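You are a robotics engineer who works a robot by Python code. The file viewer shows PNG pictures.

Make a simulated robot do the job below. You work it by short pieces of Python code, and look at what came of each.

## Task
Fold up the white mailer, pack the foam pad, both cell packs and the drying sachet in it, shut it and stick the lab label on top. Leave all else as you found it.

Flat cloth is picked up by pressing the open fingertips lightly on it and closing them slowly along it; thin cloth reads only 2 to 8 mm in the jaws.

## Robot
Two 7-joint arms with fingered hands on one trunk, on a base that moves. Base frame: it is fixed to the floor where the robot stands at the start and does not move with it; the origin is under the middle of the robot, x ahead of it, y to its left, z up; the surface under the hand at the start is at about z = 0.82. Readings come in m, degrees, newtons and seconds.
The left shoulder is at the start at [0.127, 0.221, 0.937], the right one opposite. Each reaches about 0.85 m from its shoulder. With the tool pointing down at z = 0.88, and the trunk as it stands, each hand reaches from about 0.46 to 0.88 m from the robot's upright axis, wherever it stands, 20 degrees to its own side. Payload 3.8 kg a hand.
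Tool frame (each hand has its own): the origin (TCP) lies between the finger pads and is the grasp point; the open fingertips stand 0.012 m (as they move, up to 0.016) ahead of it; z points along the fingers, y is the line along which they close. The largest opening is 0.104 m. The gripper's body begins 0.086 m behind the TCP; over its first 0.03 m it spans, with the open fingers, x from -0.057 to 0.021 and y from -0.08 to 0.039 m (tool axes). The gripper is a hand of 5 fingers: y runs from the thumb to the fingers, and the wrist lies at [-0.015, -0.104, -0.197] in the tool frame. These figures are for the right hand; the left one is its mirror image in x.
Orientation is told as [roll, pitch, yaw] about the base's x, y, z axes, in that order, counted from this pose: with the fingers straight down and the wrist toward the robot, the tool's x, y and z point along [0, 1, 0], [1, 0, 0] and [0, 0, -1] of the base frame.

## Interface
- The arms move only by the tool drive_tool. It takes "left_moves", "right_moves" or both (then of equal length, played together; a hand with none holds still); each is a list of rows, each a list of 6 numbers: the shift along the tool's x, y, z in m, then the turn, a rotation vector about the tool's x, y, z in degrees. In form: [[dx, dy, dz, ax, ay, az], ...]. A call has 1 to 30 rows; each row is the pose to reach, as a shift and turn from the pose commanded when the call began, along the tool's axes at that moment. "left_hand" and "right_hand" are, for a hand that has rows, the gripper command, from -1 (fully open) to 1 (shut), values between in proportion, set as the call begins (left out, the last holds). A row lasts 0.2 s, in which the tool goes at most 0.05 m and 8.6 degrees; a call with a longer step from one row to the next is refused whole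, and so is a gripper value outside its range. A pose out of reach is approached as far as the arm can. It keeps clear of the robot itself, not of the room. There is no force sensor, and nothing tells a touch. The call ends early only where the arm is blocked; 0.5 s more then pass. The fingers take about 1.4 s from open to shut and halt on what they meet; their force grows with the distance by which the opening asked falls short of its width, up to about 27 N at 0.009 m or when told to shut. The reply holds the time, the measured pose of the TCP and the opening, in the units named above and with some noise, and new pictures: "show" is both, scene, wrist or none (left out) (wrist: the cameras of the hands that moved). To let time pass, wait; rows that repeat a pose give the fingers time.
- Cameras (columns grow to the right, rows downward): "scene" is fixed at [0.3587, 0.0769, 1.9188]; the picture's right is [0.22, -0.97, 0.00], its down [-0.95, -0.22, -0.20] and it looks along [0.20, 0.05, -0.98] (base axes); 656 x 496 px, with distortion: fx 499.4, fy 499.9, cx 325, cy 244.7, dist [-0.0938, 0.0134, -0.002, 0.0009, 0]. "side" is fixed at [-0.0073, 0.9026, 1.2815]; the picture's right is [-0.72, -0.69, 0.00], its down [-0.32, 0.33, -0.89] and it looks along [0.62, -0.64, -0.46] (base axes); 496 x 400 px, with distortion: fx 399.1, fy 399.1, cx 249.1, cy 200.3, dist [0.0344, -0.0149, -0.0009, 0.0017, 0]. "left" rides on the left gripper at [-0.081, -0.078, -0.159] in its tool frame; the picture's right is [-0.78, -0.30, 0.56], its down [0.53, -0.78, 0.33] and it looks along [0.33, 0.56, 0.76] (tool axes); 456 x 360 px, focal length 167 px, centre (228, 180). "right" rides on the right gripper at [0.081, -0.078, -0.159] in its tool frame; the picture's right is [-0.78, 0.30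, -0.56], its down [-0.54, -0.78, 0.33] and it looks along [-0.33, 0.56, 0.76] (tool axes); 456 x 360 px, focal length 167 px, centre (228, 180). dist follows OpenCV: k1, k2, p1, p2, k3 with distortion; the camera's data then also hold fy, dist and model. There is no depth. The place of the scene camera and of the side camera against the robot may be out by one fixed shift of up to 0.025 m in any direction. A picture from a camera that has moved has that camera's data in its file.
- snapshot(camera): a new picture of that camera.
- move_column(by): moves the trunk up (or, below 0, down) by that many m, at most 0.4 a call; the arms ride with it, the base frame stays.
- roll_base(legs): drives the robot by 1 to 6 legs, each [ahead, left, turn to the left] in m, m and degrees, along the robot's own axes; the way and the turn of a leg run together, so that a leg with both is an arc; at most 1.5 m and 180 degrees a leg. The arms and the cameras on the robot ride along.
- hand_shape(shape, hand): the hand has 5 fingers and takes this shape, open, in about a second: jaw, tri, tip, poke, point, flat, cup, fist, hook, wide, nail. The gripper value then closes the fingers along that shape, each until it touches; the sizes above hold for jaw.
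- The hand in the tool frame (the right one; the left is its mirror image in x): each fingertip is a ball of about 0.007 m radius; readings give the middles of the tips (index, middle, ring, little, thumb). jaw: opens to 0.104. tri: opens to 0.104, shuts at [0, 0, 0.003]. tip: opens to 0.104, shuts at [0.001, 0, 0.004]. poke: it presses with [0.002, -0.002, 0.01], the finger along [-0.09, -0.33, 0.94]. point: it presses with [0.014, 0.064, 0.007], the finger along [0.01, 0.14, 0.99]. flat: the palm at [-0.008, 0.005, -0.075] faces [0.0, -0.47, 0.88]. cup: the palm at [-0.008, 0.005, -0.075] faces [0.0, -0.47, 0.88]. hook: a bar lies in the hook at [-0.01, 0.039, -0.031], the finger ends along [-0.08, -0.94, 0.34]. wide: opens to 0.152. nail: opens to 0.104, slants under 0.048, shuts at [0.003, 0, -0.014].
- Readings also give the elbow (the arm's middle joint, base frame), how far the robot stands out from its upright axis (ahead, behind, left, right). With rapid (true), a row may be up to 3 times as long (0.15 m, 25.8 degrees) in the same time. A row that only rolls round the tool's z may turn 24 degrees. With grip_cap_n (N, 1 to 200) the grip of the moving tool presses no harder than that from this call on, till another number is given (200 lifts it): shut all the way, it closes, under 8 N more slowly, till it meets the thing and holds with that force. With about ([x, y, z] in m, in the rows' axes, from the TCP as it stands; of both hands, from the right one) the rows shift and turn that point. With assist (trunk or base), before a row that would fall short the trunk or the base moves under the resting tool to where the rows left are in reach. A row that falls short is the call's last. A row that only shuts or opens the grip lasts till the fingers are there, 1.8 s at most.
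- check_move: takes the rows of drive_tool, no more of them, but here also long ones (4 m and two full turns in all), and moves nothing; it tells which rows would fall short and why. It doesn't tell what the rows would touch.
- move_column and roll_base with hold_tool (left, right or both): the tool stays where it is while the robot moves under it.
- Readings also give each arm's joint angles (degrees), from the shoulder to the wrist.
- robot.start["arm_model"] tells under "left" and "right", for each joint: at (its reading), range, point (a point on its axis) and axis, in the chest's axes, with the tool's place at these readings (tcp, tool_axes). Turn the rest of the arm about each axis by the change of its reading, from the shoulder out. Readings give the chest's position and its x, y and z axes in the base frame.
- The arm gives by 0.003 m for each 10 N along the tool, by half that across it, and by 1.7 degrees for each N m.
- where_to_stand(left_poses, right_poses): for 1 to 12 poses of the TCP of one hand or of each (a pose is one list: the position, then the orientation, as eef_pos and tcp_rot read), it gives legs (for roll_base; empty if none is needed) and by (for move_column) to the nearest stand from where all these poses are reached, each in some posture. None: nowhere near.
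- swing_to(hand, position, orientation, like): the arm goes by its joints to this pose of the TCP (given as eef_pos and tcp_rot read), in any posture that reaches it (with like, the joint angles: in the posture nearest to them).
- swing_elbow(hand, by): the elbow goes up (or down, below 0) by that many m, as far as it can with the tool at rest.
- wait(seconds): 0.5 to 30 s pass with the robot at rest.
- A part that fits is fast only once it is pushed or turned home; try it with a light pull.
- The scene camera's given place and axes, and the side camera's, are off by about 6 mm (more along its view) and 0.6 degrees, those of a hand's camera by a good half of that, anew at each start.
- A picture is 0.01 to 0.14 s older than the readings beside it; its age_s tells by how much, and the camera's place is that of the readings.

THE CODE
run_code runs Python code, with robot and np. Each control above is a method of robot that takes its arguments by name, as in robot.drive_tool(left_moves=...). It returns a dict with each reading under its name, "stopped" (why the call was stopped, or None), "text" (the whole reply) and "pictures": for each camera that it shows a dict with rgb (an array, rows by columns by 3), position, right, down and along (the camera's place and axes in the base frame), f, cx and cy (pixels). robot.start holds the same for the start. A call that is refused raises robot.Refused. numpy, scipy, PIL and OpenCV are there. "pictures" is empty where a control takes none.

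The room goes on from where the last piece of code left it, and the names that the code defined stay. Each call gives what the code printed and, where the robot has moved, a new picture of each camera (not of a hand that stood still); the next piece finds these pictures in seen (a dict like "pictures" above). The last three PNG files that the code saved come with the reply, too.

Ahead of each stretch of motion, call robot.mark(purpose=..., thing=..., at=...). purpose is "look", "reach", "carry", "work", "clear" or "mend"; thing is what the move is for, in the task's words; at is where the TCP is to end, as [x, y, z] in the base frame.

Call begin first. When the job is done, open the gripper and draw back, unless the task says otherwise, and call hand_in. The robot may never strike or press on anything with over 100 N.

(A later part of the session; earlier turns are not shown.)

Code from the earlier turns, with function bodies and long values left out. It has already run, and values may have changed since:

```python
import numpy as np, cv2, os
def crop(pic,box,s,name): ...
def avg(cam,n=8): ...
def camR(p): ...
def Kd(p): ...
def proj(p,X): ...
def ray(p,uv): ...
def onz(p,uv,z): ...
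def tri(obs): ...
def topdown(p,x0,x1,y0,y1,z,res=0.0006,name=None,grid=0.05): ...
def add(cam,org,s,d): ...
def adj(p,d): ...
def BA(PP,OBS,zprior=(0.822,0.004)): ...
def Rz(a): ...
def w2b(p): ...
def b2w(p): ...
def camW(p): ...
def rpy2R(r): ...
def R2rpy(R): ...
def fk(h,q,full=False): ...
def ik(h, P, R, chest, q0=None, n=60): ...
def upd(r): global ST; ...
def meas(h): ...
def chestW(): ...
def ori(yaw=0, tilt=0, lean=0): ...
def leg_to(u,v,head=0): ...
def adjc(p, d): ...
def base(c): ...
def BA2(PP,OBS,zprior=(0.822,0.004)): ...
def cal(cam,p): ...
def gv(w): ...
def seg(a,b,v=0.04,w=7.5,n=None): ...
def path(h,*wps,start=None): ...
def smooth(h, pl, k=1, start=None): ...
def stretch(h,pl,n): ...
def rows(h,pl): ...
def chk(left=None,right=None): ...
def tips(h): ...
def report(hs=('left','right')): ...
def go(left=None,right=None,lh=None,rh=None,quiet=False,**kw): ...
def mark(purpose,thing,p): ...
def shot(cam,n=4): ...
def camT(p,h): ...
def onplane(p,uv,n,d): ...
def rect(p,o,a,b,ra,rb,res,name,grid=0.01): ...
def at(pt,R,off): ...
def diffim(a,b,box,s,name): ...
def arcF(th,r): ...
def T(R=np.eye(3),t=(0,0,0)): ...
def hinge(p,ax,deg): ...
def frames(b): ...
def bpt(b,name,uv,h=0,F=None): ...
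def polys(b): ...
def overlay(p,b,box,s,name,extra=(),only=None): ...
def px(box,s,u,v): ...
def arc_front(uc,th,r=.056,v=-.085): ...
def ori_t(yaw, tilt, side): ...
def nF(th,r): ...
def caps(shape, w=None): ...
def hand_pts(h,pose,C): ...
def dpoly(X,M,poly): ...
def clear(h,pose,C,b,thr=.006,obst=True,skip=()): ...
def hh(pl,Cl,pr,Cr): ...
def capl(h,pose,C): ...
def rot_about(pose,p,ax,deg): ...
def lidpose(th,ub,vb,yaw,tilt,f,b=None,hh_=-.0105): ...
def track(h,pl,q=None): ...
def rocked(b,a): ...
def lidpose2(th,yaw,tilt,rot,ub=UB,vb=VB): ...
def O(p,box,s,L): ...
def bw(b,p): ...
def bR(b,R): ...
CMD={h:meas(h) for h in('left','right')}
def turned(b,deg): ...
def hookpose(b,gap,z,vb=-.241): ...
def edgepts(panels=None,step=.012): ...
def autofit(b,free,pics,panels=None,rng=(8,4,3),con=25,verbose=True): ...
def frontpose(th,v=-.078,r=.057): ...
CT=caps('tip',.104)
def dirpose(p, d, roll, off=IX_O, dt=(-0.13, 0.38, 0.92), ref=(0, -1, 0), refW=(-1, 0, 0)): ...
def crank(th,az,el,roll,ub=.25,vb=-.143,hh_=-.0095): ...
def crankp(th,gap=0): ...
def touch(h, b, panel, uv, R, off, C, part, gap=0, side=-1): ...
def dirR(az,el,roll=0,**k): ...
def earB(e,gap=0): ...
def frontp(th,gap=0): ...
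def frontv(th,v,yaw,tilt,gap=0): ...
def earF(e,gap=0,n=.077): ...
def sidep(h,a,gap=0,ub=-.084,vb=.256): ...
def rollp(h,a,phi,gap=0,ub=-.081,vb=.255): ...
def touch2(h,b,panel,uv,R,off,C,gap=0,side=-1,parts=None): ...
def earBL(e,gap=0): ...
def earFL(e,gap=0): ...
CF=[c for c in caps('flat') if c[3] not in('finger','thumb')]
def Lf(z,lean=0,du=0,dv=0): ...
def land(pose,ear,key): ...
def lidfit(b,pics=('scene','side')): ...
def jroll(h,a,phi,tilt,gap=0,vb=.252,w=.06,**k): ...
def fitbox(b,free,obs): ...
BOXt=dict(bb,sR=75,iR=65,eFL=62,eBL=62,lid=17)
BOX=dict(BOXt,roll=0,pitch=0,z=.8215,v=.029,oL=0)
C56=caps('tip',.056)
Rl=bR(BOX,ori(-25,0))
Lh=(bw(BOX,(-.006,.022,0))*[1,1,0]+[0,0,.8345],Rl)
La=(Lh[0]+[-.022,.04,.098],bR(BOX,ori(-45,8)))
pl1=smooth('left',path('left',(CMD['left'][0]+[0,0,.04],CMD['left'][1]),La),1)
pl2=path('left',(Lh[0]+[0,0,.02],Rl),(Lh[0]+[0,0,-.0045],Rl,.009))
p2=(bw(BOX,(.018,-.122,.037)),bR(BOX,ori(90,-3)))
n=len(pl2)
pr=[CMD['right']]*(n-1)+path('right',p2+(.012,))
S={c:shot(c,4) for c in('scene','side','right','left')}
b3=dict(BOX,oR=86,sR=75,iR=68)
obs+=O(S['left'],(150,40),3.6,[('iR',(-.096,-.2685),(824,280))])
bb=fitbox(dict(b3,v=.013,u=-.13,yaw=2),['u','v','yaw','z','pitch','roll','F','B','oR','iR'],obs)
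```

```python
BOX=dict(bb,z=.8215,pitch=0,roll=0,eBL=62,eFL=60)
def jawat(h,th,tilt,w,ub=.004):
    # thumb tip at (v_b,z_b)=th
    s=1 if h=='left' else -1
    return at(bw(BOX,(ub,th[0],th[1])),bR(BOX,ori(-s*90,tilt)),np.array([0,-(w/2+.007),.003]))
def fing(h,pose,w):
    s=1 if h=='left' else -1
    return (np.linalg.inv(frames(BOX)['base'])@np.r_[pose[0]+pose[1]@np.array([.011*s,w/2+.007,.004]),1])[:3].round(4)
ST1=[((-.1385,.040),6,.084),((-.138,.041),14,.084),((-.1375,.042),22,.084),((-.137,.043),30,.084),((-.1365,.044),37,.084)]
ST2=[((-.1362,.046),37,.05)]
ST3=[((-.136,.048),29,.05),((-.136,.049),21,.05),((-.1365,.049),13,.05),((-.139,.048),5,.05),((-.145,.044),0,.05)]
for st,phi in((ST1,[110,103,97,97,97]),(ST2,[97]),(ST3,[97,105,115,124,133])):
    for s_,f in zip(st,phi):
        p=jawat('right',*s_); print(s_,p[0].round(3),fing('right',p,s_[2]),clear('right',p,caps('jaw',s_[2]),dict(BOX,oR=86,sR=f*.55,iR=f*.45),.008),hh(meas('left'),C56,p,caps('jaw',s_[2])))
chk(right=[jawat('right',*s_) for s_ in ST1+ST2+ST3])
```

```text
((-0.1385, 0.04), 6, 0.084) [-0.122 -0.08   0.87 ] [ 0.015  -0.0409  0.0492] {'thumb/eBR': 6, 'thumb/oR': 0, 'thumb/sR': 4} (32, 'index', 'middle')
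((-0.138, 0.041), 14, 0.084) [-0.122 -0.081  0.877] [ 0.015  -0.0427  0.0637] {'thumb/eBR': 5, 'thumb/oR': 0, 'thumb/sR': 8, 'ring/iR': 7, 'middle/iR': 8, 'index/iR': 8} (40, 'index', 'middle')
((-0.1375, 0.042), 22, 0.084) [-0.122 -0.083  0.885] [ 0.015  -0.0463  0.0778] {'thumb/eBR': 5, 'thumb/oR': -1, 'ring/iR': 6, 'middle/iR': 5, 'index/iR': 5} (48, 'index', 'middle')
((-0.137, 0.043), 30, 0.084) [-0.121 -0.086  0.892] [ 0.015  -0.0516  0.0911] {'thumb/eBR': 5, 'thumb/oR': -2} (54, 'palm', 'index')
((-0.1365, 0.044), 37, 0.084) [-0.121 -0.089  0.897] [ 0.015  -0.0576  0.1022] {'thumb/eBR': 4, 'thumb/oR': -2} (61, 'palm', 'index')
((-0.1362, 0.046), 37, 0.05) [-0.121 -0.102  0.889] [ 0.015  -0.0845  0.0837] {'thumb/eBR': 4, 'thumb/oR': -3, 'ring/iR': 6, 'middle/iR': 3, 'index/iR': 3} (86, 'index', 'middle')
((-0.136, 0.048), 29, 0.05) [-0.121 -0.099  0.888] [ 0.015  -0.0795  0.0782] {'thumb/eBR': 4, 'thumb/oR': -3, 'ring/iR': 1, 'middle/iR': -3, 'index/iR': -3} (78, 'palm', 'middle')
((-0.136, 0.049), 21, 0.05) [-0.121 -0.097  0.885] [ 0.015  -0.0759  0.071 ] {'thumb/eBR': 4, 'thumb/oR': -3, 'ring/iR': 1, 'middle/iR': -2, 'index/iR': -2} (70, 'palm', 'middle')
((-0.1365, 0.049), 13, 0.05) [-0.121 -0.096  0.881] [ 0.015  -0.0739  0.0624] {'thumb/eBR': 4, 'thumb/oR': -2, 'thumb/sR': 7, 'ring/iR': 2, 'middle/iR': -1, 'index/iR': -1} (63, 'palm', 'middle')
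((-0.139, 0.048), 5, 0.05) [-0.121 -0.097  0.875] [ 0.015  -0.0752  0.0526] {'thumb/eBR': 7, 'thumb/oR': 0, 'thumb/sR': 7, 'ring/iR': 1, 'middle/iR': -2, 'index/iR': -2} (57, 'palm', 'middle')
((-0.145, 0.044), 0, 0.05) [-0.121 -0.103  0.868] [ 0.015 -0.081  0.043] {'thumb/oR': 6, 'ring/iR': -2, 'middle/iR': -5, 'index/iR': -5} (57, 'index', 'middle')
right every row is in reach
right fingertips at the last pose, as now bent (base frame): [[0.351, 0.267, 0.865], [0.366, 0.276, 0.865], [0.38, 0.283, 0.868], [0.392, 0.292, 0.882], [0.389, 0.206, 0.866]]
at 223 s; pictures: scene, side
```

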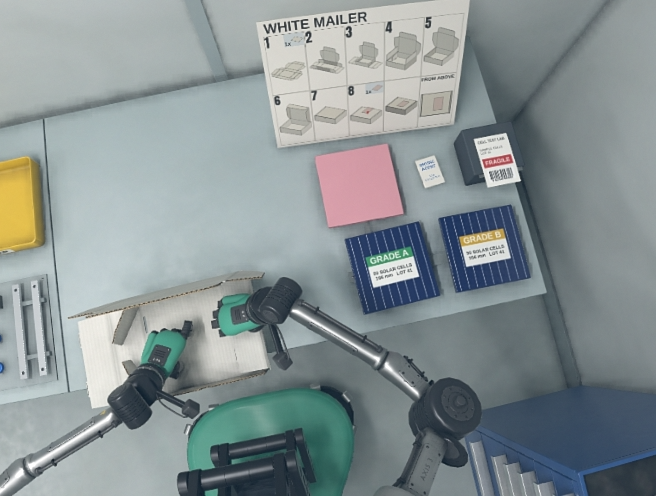

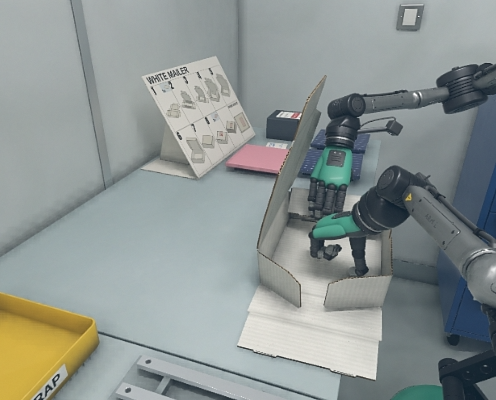

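```python
Lp=(CMD['left'][0]+[.012,-.006,-.005],CMD['left'][1])
go([(Lp[0]+[0,0,.005],Lp[1]),Lp],lh=gv(.074))
mark('mend','white mailer',jawat('right',*ST1[-1])[0])
go(right=path('right',*[jawat('right',*s_)+(.04,8.4) for s_ in ST1]),rh=gv(.084))
S={c:shot(c,4) for c in('scene','side','right','left')}
b3=dict(BOX,oR=86,sR=53,iR=44)
overlay(S['left'],b3,(100,0,456,300),2.6,'b.png')
overlay(S['right'],b3,(100,20,380,300),3.2,'a.png')
```

```text
t 224.3
left at [-0.1361  0.0412  0.835 ] off mm [ 1.7 -3.9 10. ] deg [-0.3 -0.5 -0.2] w 0.0781 q [41.5, 44.7, -72.2, 118.4, 21.2, -61.8, 50.2] elb [-0.36  0.4   1.06]
   tips tool [0.0001, 0.045, 0.0052] [0.0006, -0.0429, 0.0027] W [[-0.0956, 0.0214, 0.8303], [-0.1743, 0.0606, 0.8319]]
t 226.2
right at [-0.1204 -0.0916  0.8988] off mm [ 0.9 -2.5  1.4] deg [ 0.3  0.1 -0.1] w 0.0844 q [27.5, 42.9, -37.9, 89.0, 122.6, -66.2, -87.5] elb [-0.4  -0.41  1.04]
   tips tool [0.006, 0.0487, 0.0039] [0.0001, -0.0518, 0.0029] W [[-0.128, -0.0508, 0.9252], [-0.119, -0.1311, 0.8651]]
at 226 s; pictures: scene, right, left, side, b.png, a.png
```

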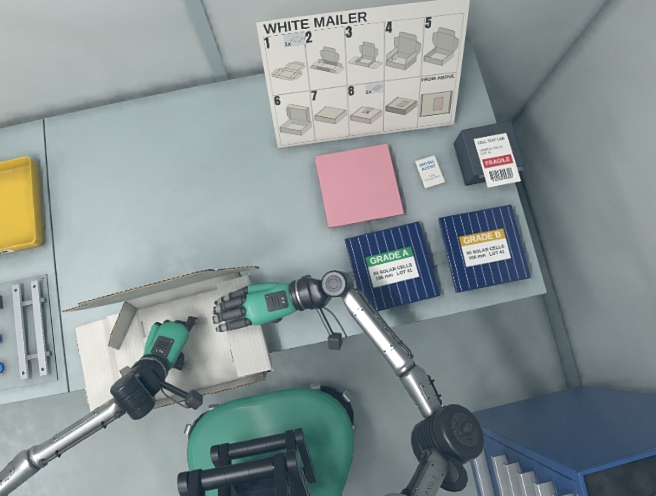

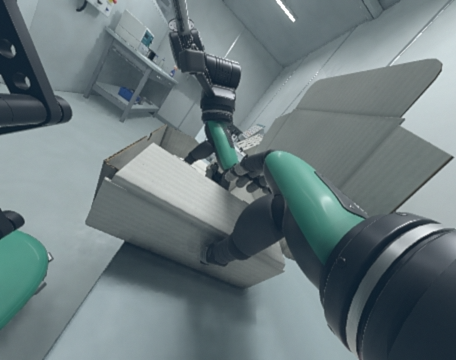

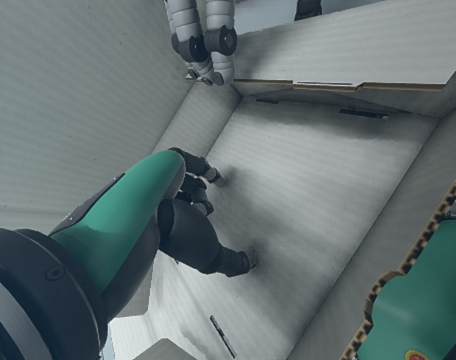

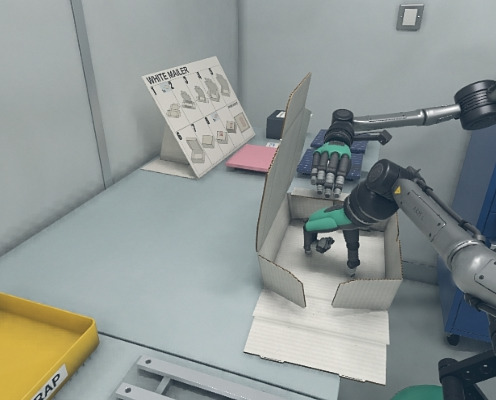

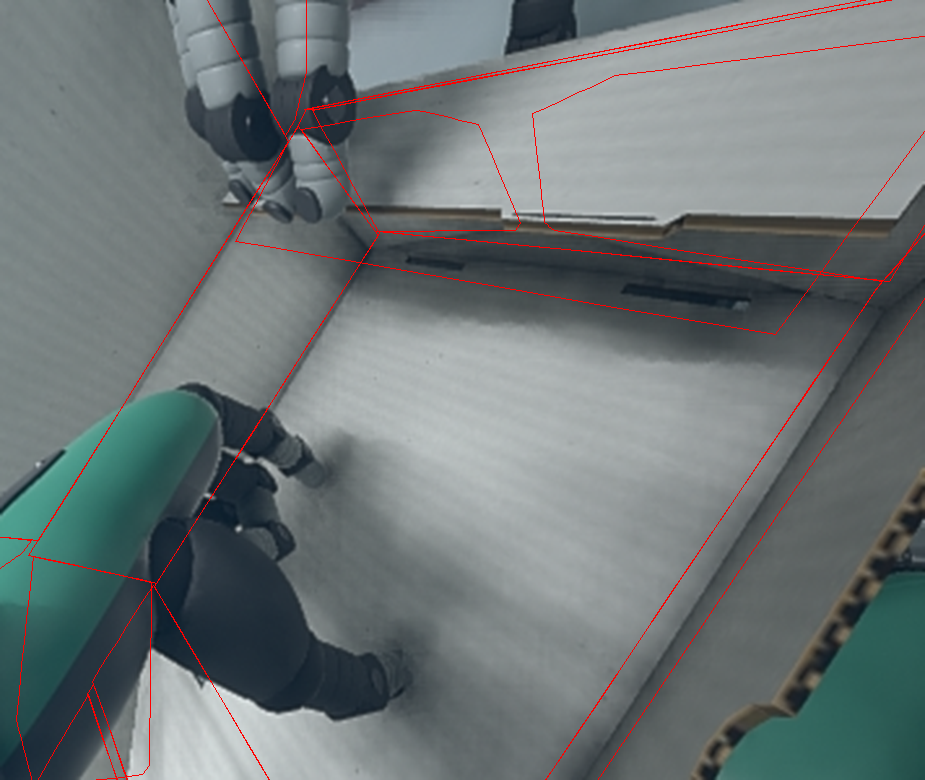

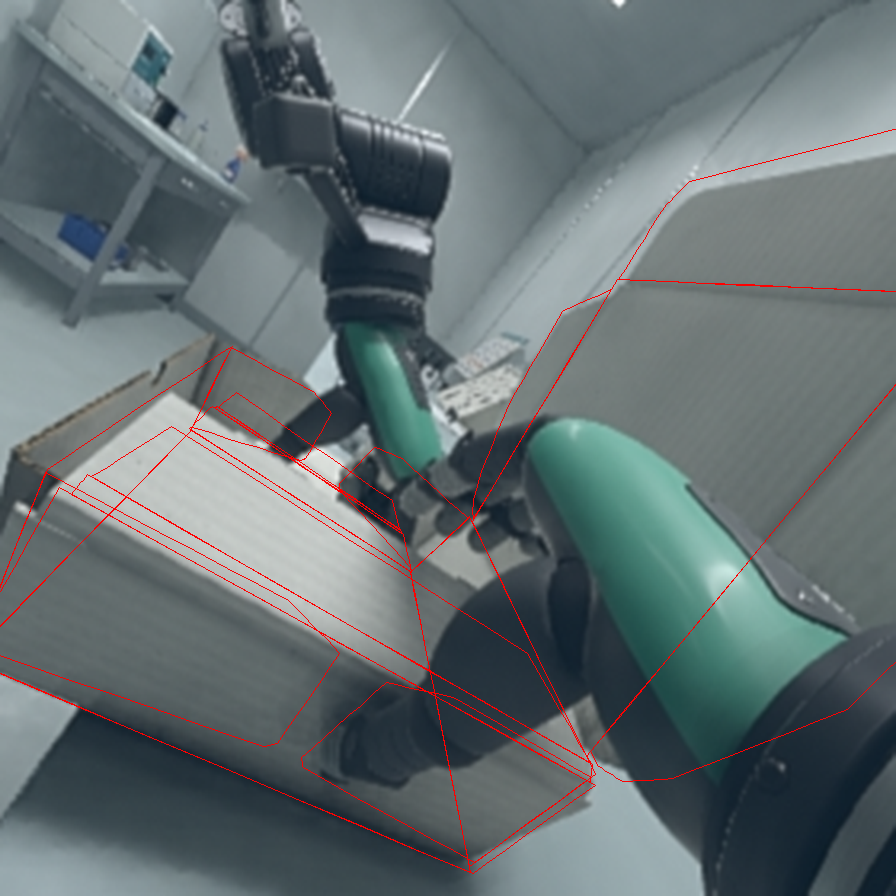

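```python
obs=O(S['left'],(100,0),2.6,[('iR',(-.096,-.2685),(895,222)),('base',(-.1005,-.1225),(883,309)),('base',(.1005,-.1225),(375,250)),('base',(-.0535,-.119),(686,296)),('base',(.0535,-.119),(435,262))])
obs+=O(S['right'],(100,20),3.2,[('iR',(-.096,-.2685),(171,394)),('oR',(-.103,-.195),(17,508)),('F',(-.17,-.1225),(15,450)),('F',(-.17,.1225),(216,337)),('oR',(.103,-.125),(472,862))])
obs+=O(S['side'],(0,0),1,[('iL',(.096,.2685),(245,351)),('iL',(-.096,.2685),(386,383))])
obs+=O(S['scene'],(0,0),1,[('iL',(-.096,.2685),(91,407)),('iL',(.096,.2685),(75,325))])
bb=fitbox(dict(b3,u=-.135),['u','v','yaw','F','oR','iR'],obs); BOX=bb
overlay(S['left'],bb,(100,0,456,300),2.6,'b.png')
ST2=[((-.137,.045),37,.05)]
p2=jawat('right',*ST2[0],ub=.008); print(p2[0]-CMD['right'][0],fing('right',p2,.05),clear('right',p2,caps('jaw',.05),BOX,.008))
```

```text
{'u': -0.1358, 'v': 0.0156, 'yaw': 3.0824, 'F': 79.1551, 'oR': 73.7506, 'iR': 43.5667} res [-1.6 -1.3  1.1 -1.5  1.1 -1.2 -1.3 -1.9  1.5 -0.7 -1.3  0.9 -0.3 -2.
  0.8 -1.7 -0.1 -0.9 -3.2 -2.9 -2.5  0.3 -3.   1.9  0.1  6.6  0.9  1.7]
[-0.00040342 -0.00789296 -0.00923086] [ 0.019  -0.0853  0.0827] {'thumb/eBR': 4, 'thumb/oR': -8, 'thumb/sR': 4, 'ring/iR': -5, 'middle/iR': -8, 'index/iR': -8, 'little/iR': 8}
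at 226 s; pictures: b.png
```

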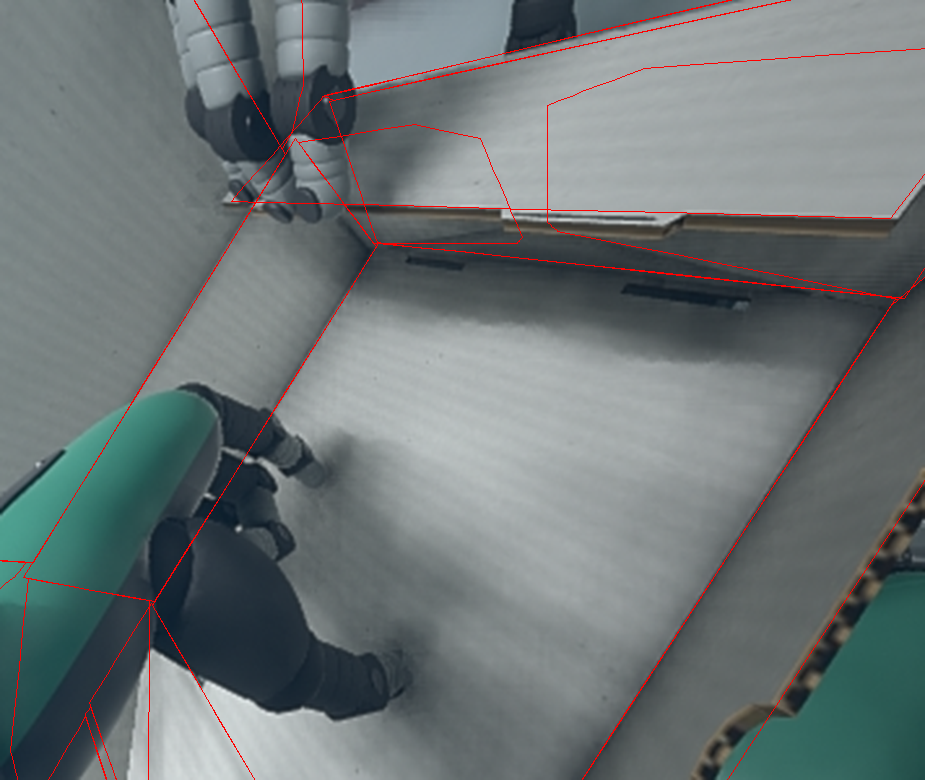

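```python
seqs=[((-.139,.046),44,.05),((-.137,.047),44,.05),((-.136,.048),44,.05),((-.136,.048),37,.05)]+ST3
pr=[jawat('right',*s_,ub=.012) for s_ in seqs]
mark('work','white mailer',pr[-1][0])
go(right=pr,rh=gv(.05)); print((np.linalg.inv(frames(BOX)['base'])@np.c_[tips('right'),np.ones(5)].T).T[:,:3].round(4))
S={c:shot(c,3) for c in('scene','side','right','left')}
b3=dict(BOX,oR=87,sR=75,iR=63,F=85)
overlay(S['left'],b3,(100,0,456,300),2.6,'b.png')
overlay(S['right'],b3,(100,20,380,300),3.2,'a.png')
```

```text
t 228.6
right at [-0.117  -0.0971  0.8691] off mm [ 0.7 -0.5  0.6] deg [ 0.1 -0.3  0.1] w 0.0514 q [45.6, 43.6, -56.7, 98.8, 86.6, -67.6, -54.3] elb [-0.35 -0.41  1.08]
   tips tool [0.0065, 0.0339, 0.0041] [-0.0003, -0.0325, 0.0026] W [[-0.1254, -0.0636, 0.865], [-0.1149, -0.1295, 0.8664]]
[[ 0.0062 -0.0796  0.0435]
 [ 0.0239 -0.0807  0.0438]
 [ 0.0398 -0.0811  0.0484]
 [ 0.0542 -0.0792  0.0603]
 [ 0.0131 -0.146   0.0449]]
at 229 s; pictures: scene, right, left, side, b.png, a.png
```

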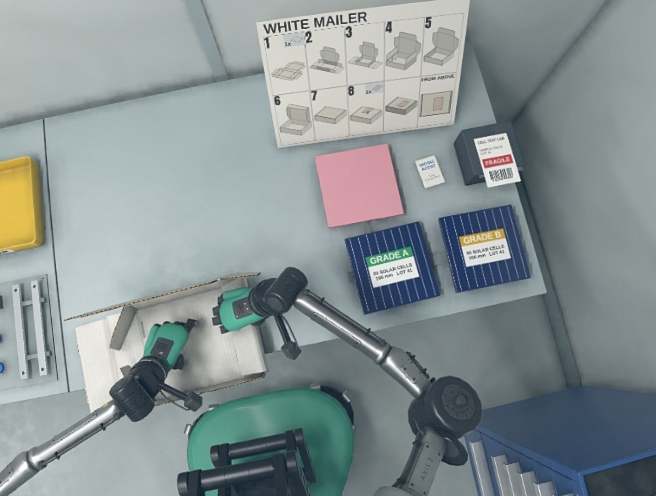

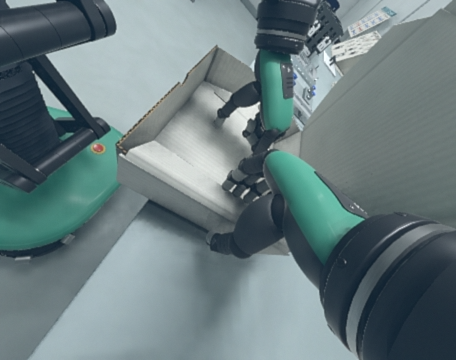

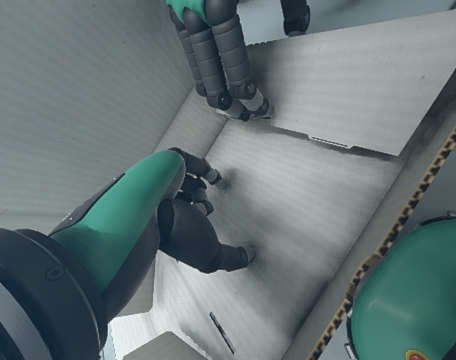

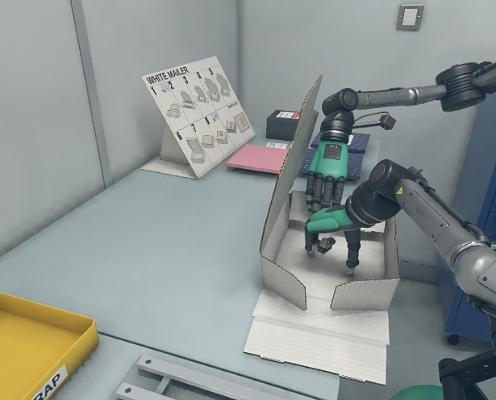

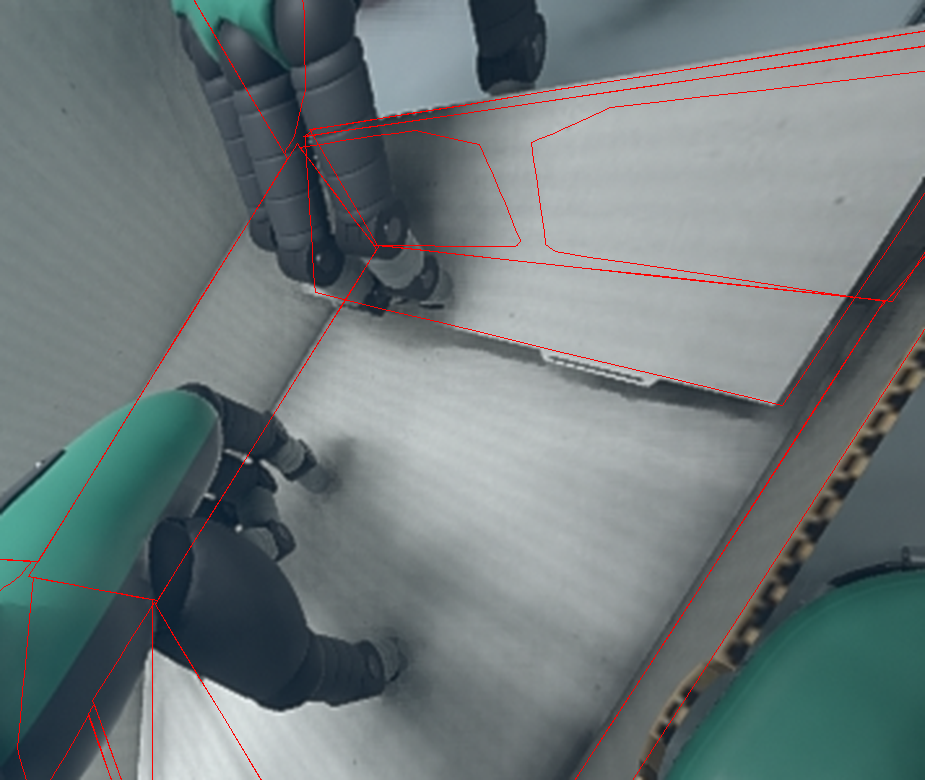

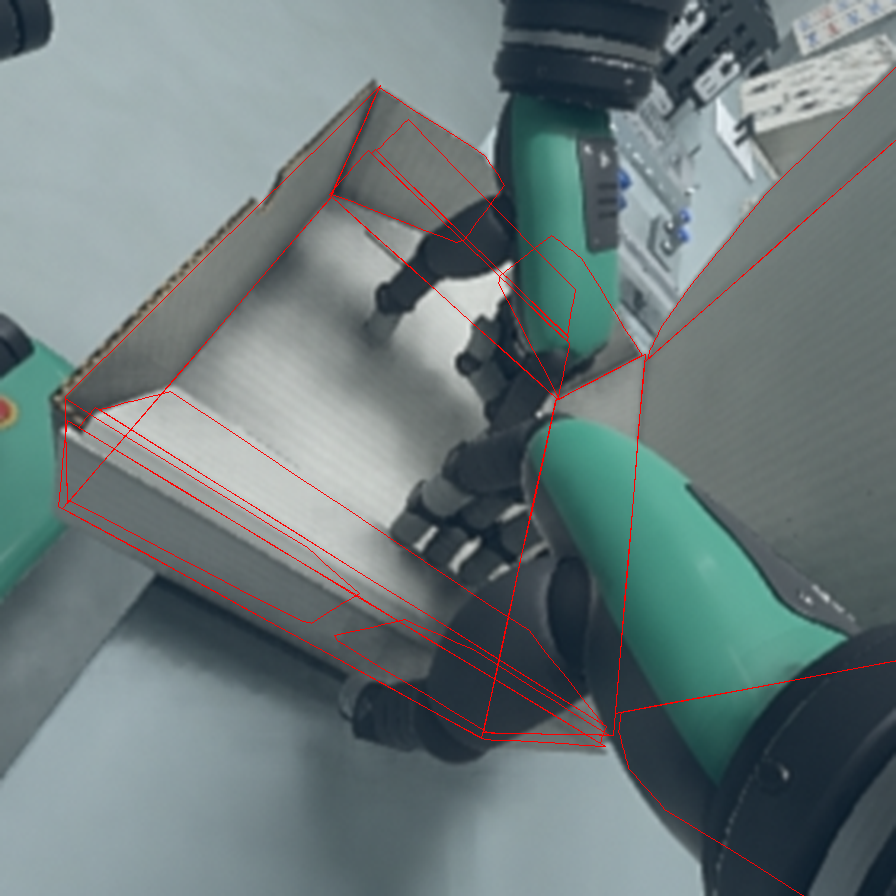

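```python
p3=(bw(BOX,(.012,-.126,.039)),bR(BOX,ori(90,0)))
go(right=path('right',p3+(.006,))+[p3]*2,rh=1,grip_cap_n=22)
def boxtips(h): return (np.linalg.inv(frames(BOX)['base'])@np.c_[tips(h),np.ones(5)].T).T[:,:3].round(4)
print(boxtips('right'))
S={c:shot(c,4) for c in('scene','side','right','left')}
b3=dict(BOX,oR=90,sR=90,iR=90,F=85)
crop(S['left'],(200,0,456,170),3.8,'b.png')
overlay(S['right'],b3,(100,20,380,300),3.2,'a.png')
```

```text
t 230.2
right at [-0.1171 -0.1083  0.8625] off mm [-0.1  1.3  2. ] deg [ 0.2 -0.2  0.2] w 0.0387 q [44.5, 44.8, -56.1, 98.0, 87.6, -67.3, -56.7] elb [-0.35 -0.42  1.08]
   tips tool [0.0065, 0.0339, 0.0041] [0.0006, -0.0187, 0.0028] W [[-0.1255, -0.0748, 0.8585], [-0.1166, -0.127, 0.8596]]
[[ 0.0054 -0.0908  0.037 ]
 [ 0.0231 -0.0919  0.0373]
 [ 0.0401 -0.0945  0.0398]
 [ 0.0553 -0.1012  0.0532]
 [ 0.0115 -0.1434  0.0381]]
at 231 s; pictures: scene, right, side, b.png, a.png
```

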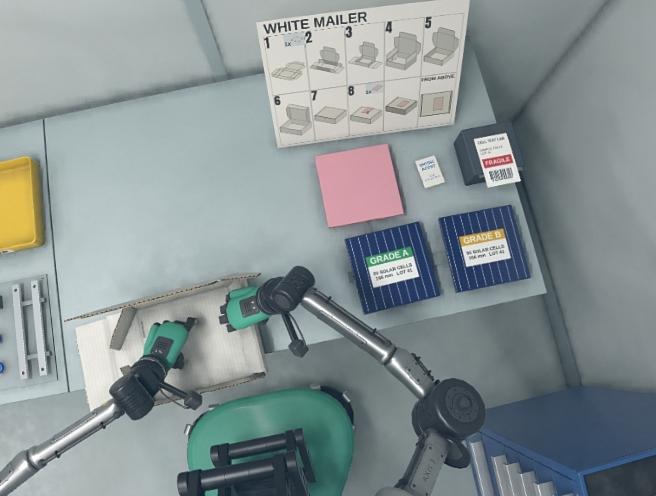

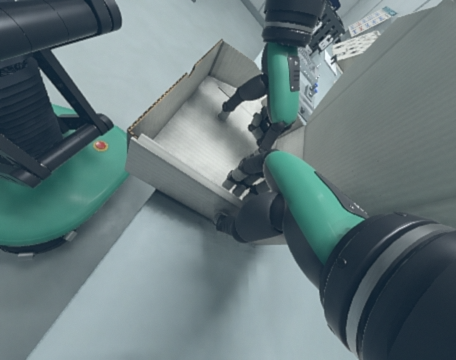

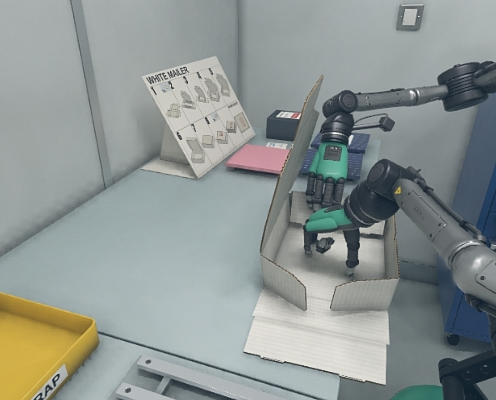

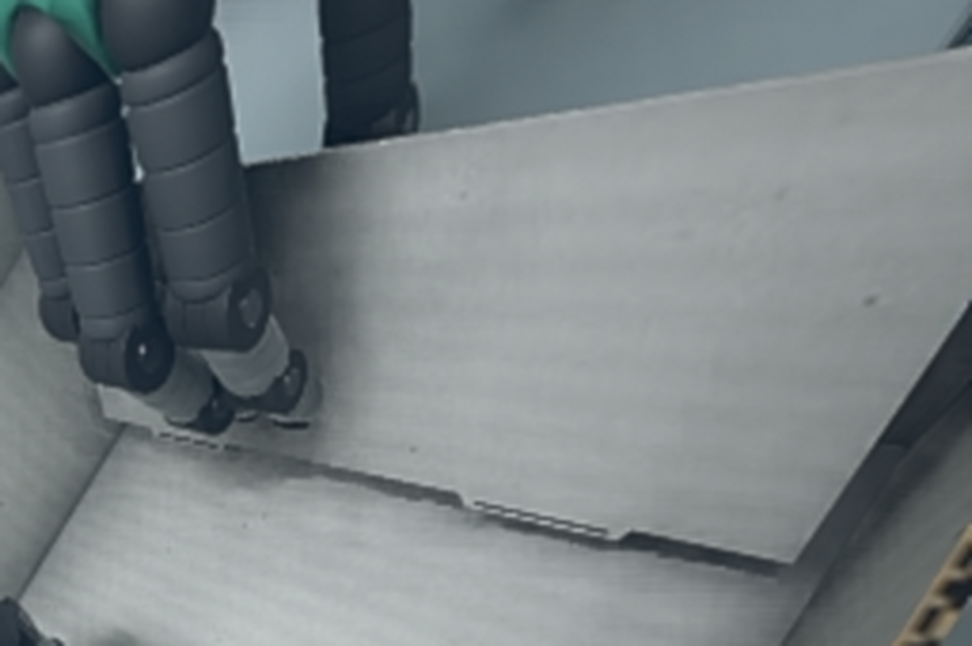

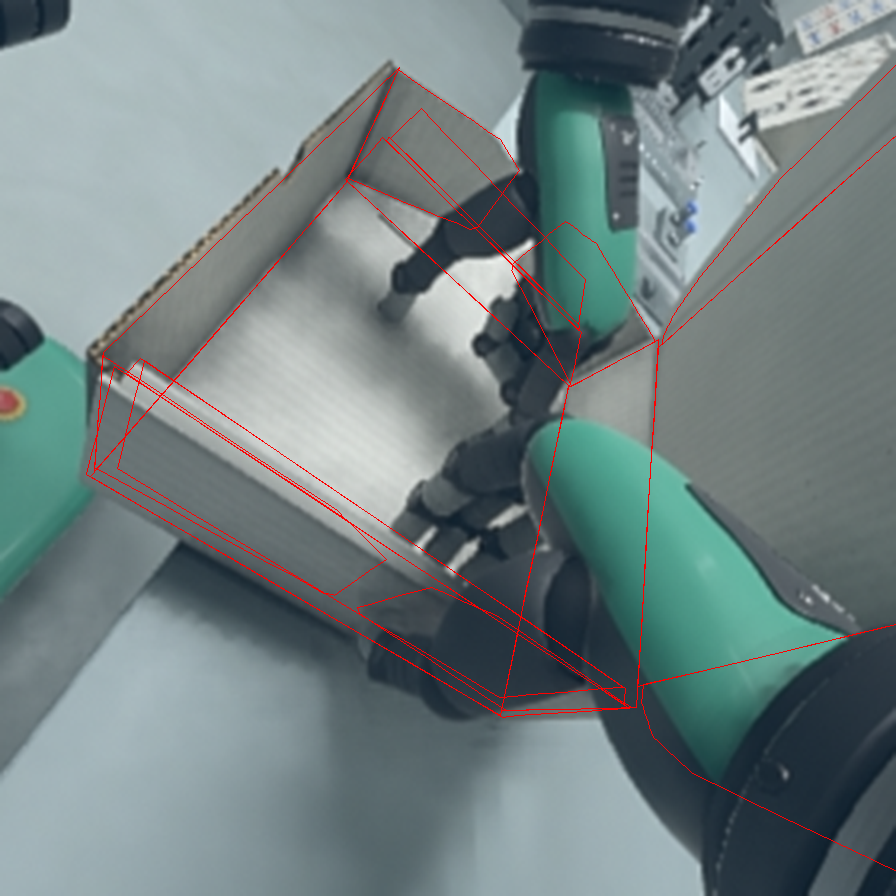

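```python
upd(robot.wait(seconds=1.5)); report(); print(boxtips('right'))
S={c:shot(c,4) for c in('scene','side','right','left')}
crop(S['left'],(200,0,456,170),3.8,'b.png')
overlay(S['right'],b3,(100,20,380,300),3.2,'a.png')
```

```text
left at [-0.1343  0.0433  0.8334] off mm [ 3.5 -1.8  8.4] deg [-0.  -0.5  0. ] w 0.0723 q [41.5, 44.9, -72.2, 118.4, 21.2, -61.8, 50.3] elb [-0.37  0.4   1.06]
   tips tool [0.0005, 0.0432, 0.0047] [-0.0011, -0.0462, 0.0018] W [[-0.0952, 0.0249, 0.8291], [-0.1763, 0.0625, 0.8312]]
right at [-0.1162 -0.1137  0.8584] off mm [ 0.8 -4.2 -2.1] deg [-0.3 -0.  -0.1] w 0.017 q [44.4, 45.1, -56.2, 97.8, 87.4, -67.3, -56.8] elb [-0.35 -0.42  1.07]
   tips tool [0.0063, 0.0197, 0.003] [0.001, 0.0012, -0.0004] W [[-0.1235, -0.0944, 0.8553], [-0.1173, -0.1126, 0.8588]]
[[ 0.0063 -0.1105  0.0338]
 [ 0.0236 -0.1098  0.0348]
 [ 0.0411 -0.1093  0.0367]
 [ 0.0541 -0.1056  0.0485]
 [ 0.0116 -0.129   0.0373]]
at 233 s; pictures: scene, right, side, b.png, a.png
```

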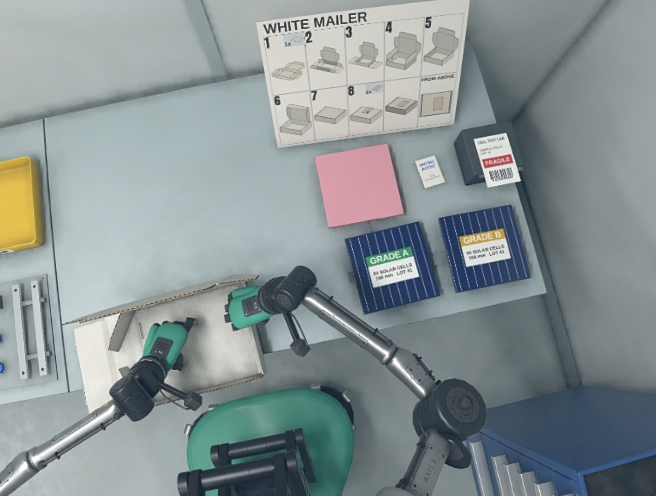

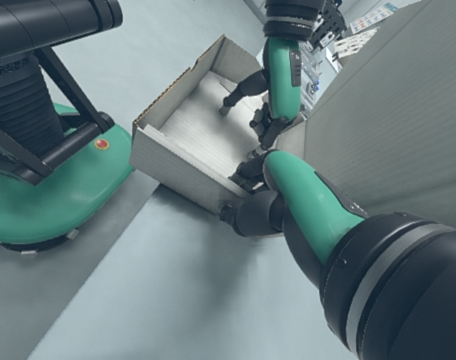

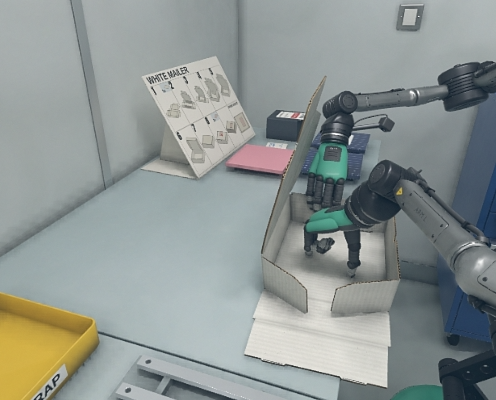

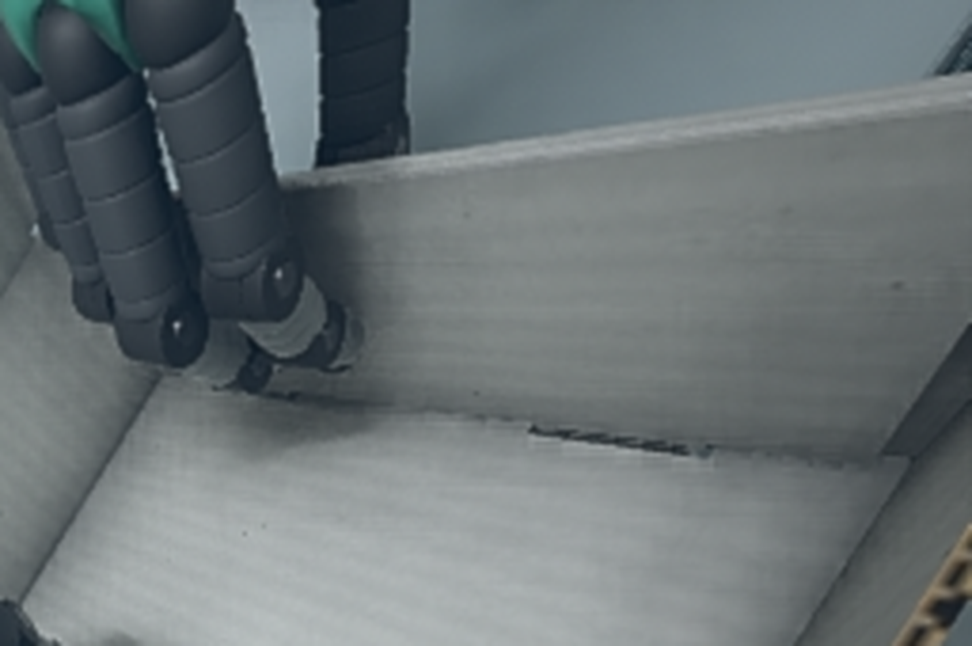

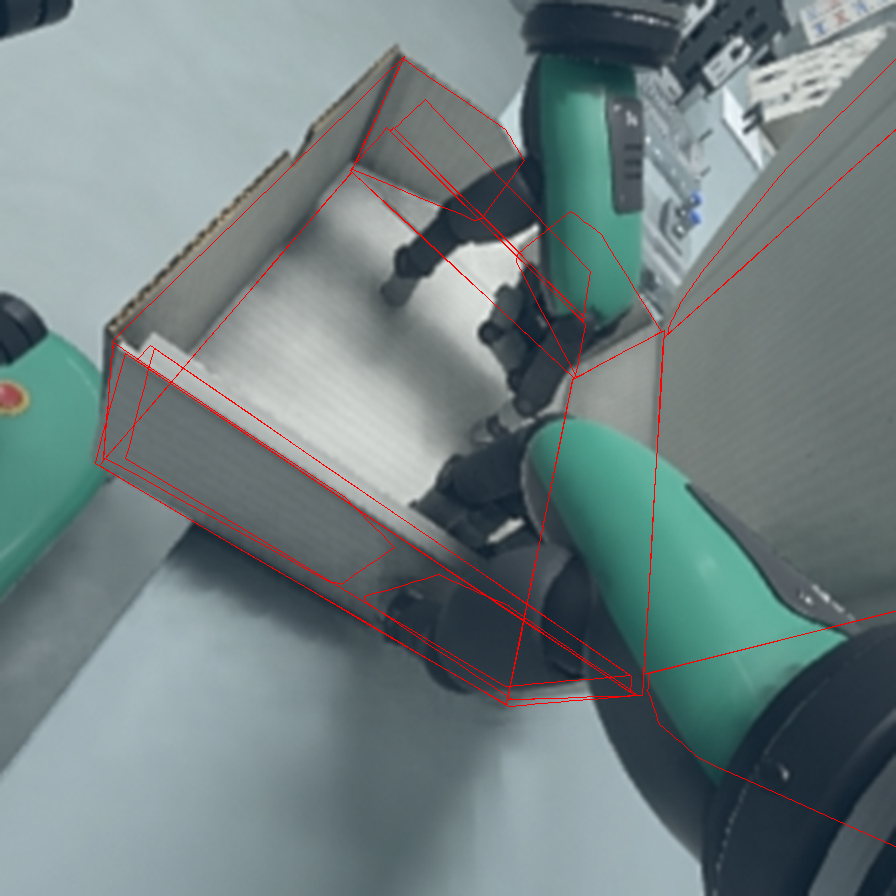

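```python
SL=shot('left',8); crop(SL,(325,95,405,135),12,'b.png'); crop(SL,(270,0,456,70),5,'c.png')
obs=O(S['right'],(100,20),3.2,[('sR',(-.1,-.2025),(151,333)),('oR',(-.103,-.195),(118,343)),('F',(-.17,-.1225),(108,331)),('F',(-.17,.1225),(396,46)),('oR',(.103,-.125),(510,692))])
obs+=O(S['left'],(200,0),3.8,[('base',(-.1005,-.1215),(908,457)),('iR',(-.096,-.2685),(884,455)),('iR',(.096,-.2685),(160,374))])
obs+=O(S['side'],(0,0),1,[('iL',(.096,.2685),(244.5,354)),('iL',(-.096,.2685),(388,387))])
bb=fitbox(dict(b3),['u','v','yaw','F','oR'],obs)
overlay(S['left'],bb,(200,0,456,170),3.8,'a.png',only=('sR','iR'))
```

```text
{'u': -0.1389, 'v': 0.019, 'yaw': 3.7509, 'F': 84.0089, 'oR': 89.3083} res [-0.1  0.9  1.6  1.   0.2 -0.8  0.3  0.3 -0.5  1.1  1.9  0.2 -1.5  0.6
  2.5 -0.1  1.1  0.8 -0.1  0.7]
at 233 s; pictures: b.png, c.png, a.png
```

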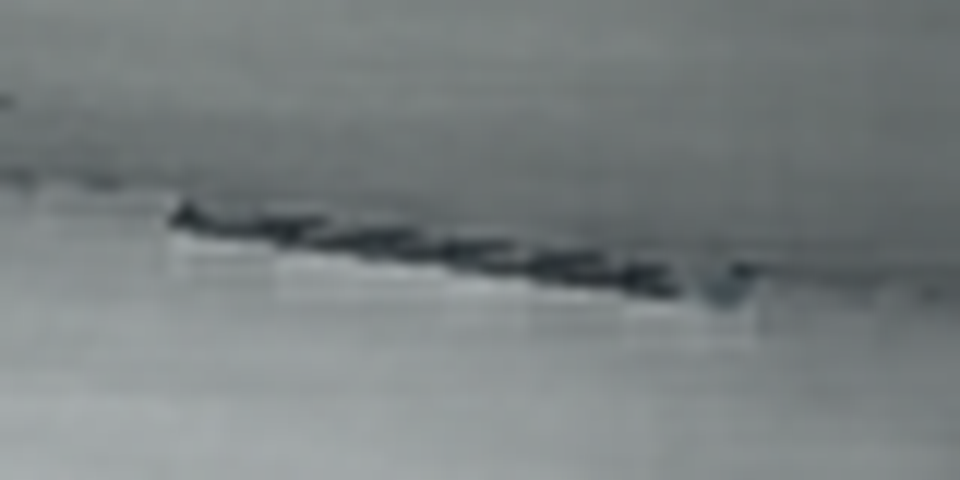

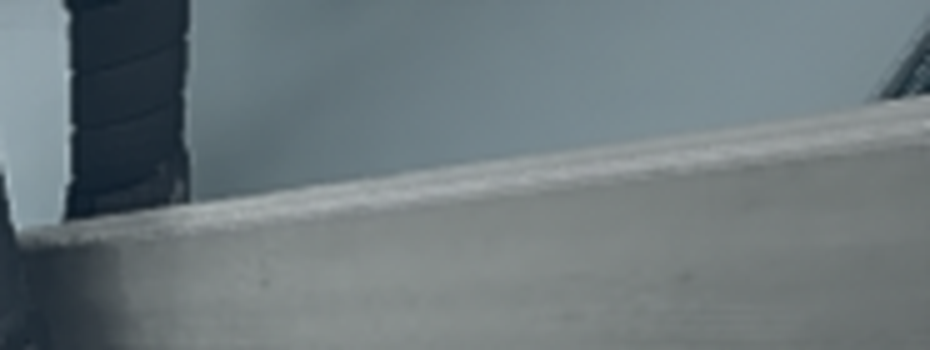

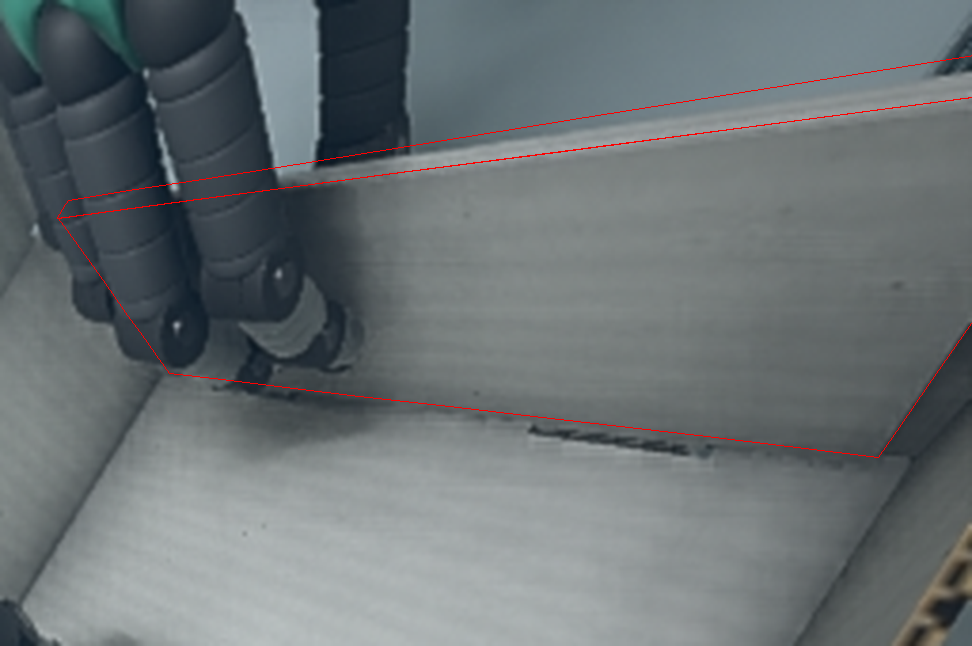

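```python
BOX=bb
C74=caps('tip',.074); IX74=np.array([0,.044,.005])
def toppose(z,v=-.1195,u=-.047): return at(bw(BOX,(u,v,z)),bR(BOX,ori(-14,-12)),IX74)
T0=toppose(.094); pm=CMD['left']
pl=smooth('left',path('left',(pm[0]+[0,0,.035],pm[1]),(np.array([-.185,.0,.925]),bR(BOX,ori(-20,-6))),(T0[0]+[0,.02,.008],T0[1]),T0),1)
for p in pl: print(p[0].round(3),clear('left',p,C74,BOX,.012),hh(p,C74,meas('right'),caps('jaw',.03)))
print(hh(toppose(.074),C74,meas('right'),caps('jaw',.03)))
t=robot.check_move(left_moves=rows('left',pl+[toppose(.07)]))['text']; print(t[:200])
if 'every row' in t:
    mark('reach','white mailer',toppose(.078)[0])
    go(pl,[(CMD['right'][0]+[0,-.003,-.005],CMD['right'][1])]); print(boxtips('right'),boxtips('left')[0])
    S={c:shot(c,4) for c in('scene','side','right','left')}
    ip=tips('left')[0]
    overlay(S['left'],BOX,(140,100,380,300),4,'b.png',[[ip,ip-[0,0,.024]]],only=('sR','iR','oR','F'))
    overlay(S['right'],BOX,(100,60,300,240),4.5,'a.png',[[ip,ip-[0,0,.024]]],only=('sR','oR','F'))
```

```text
[-0.142  0.041  0.857] {} (59, 'index', 'middle')
[-0.154  0.03   0.882] {} (53, 'index', 'middle')
[-0.169  0.015  0.903] {} (46, 'index', 'middle')
[-0.184 -0.003  0.921] {} (44, 'index', 'index')
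[-0.196 -0.025  0.929] {} (30, 'index', 'palm')
[-0.208 -0.051  0.933] {} (18, 'index', 'palm')
[-0.216 -0.075  0.934] {} (16, 'index', 'palm')
[-0.219 -0.096  0.93 ] {} (17, 'index', 'palm')
(16, 'index', 'palm')
every row is in reach
left fingertips at the last pose, as now bent (base frame): [[0.32, 0.215, 0.892], [0.284, 0.213, 0.952], [0.278, 0.229, 0.961], [0.275, 0.239, 0.967], [0.235, 0.191, 0.913]]
t 234.9
left at [-0.2206 -0.0981  0.9282] off mm [-1.3 -2.3 -1.3] deg [-0.1 -0.5 -0.3] w 0.0762 q [51.3, 11.4, -74.7, 116.3, 27.1, -105.2, 73.7] elb [-0.29  0.24  1.04]
   tips tool [0.0007, 0.0454, 0.0043] [-0.0005, -0.0452, 0.0028] W [[-0.1776, -0.1054, 0.9149], [-0.2648, -0.0904, 0.9345]]
right at [-0.117  -0.1121  0.8597] off mm [0.1 0.5 4.2] deg [ 0.2 -0.1  0.1] w 0.0148 q [44.1, 45.2, -56.0, 97.8, 87.9, -67.1, -57.5] elb [-0.36 -0.42  1.07]
   tips tool [0.0061, 0.0212, 0.0035] [-0.0004, 0.0019, 0.0015] W [[-0.1242, -0.0912, 0.8563], [-0.1167, -0.1101, 0.8582]]
[[ 0.0074 -0.111   0.0348]
 [ 0.0245 -0.1118  0.0363]
 [ 0.0412 -0.1114  0.0399]
 [ 0.0559 -0.1121  0.0506]
 [ 0.0137 -0.1303  0.0367]] [-0.0467 -0.1216  0.0934]
at 235 s; pictures: scene, left, side, b.png, a.png
```

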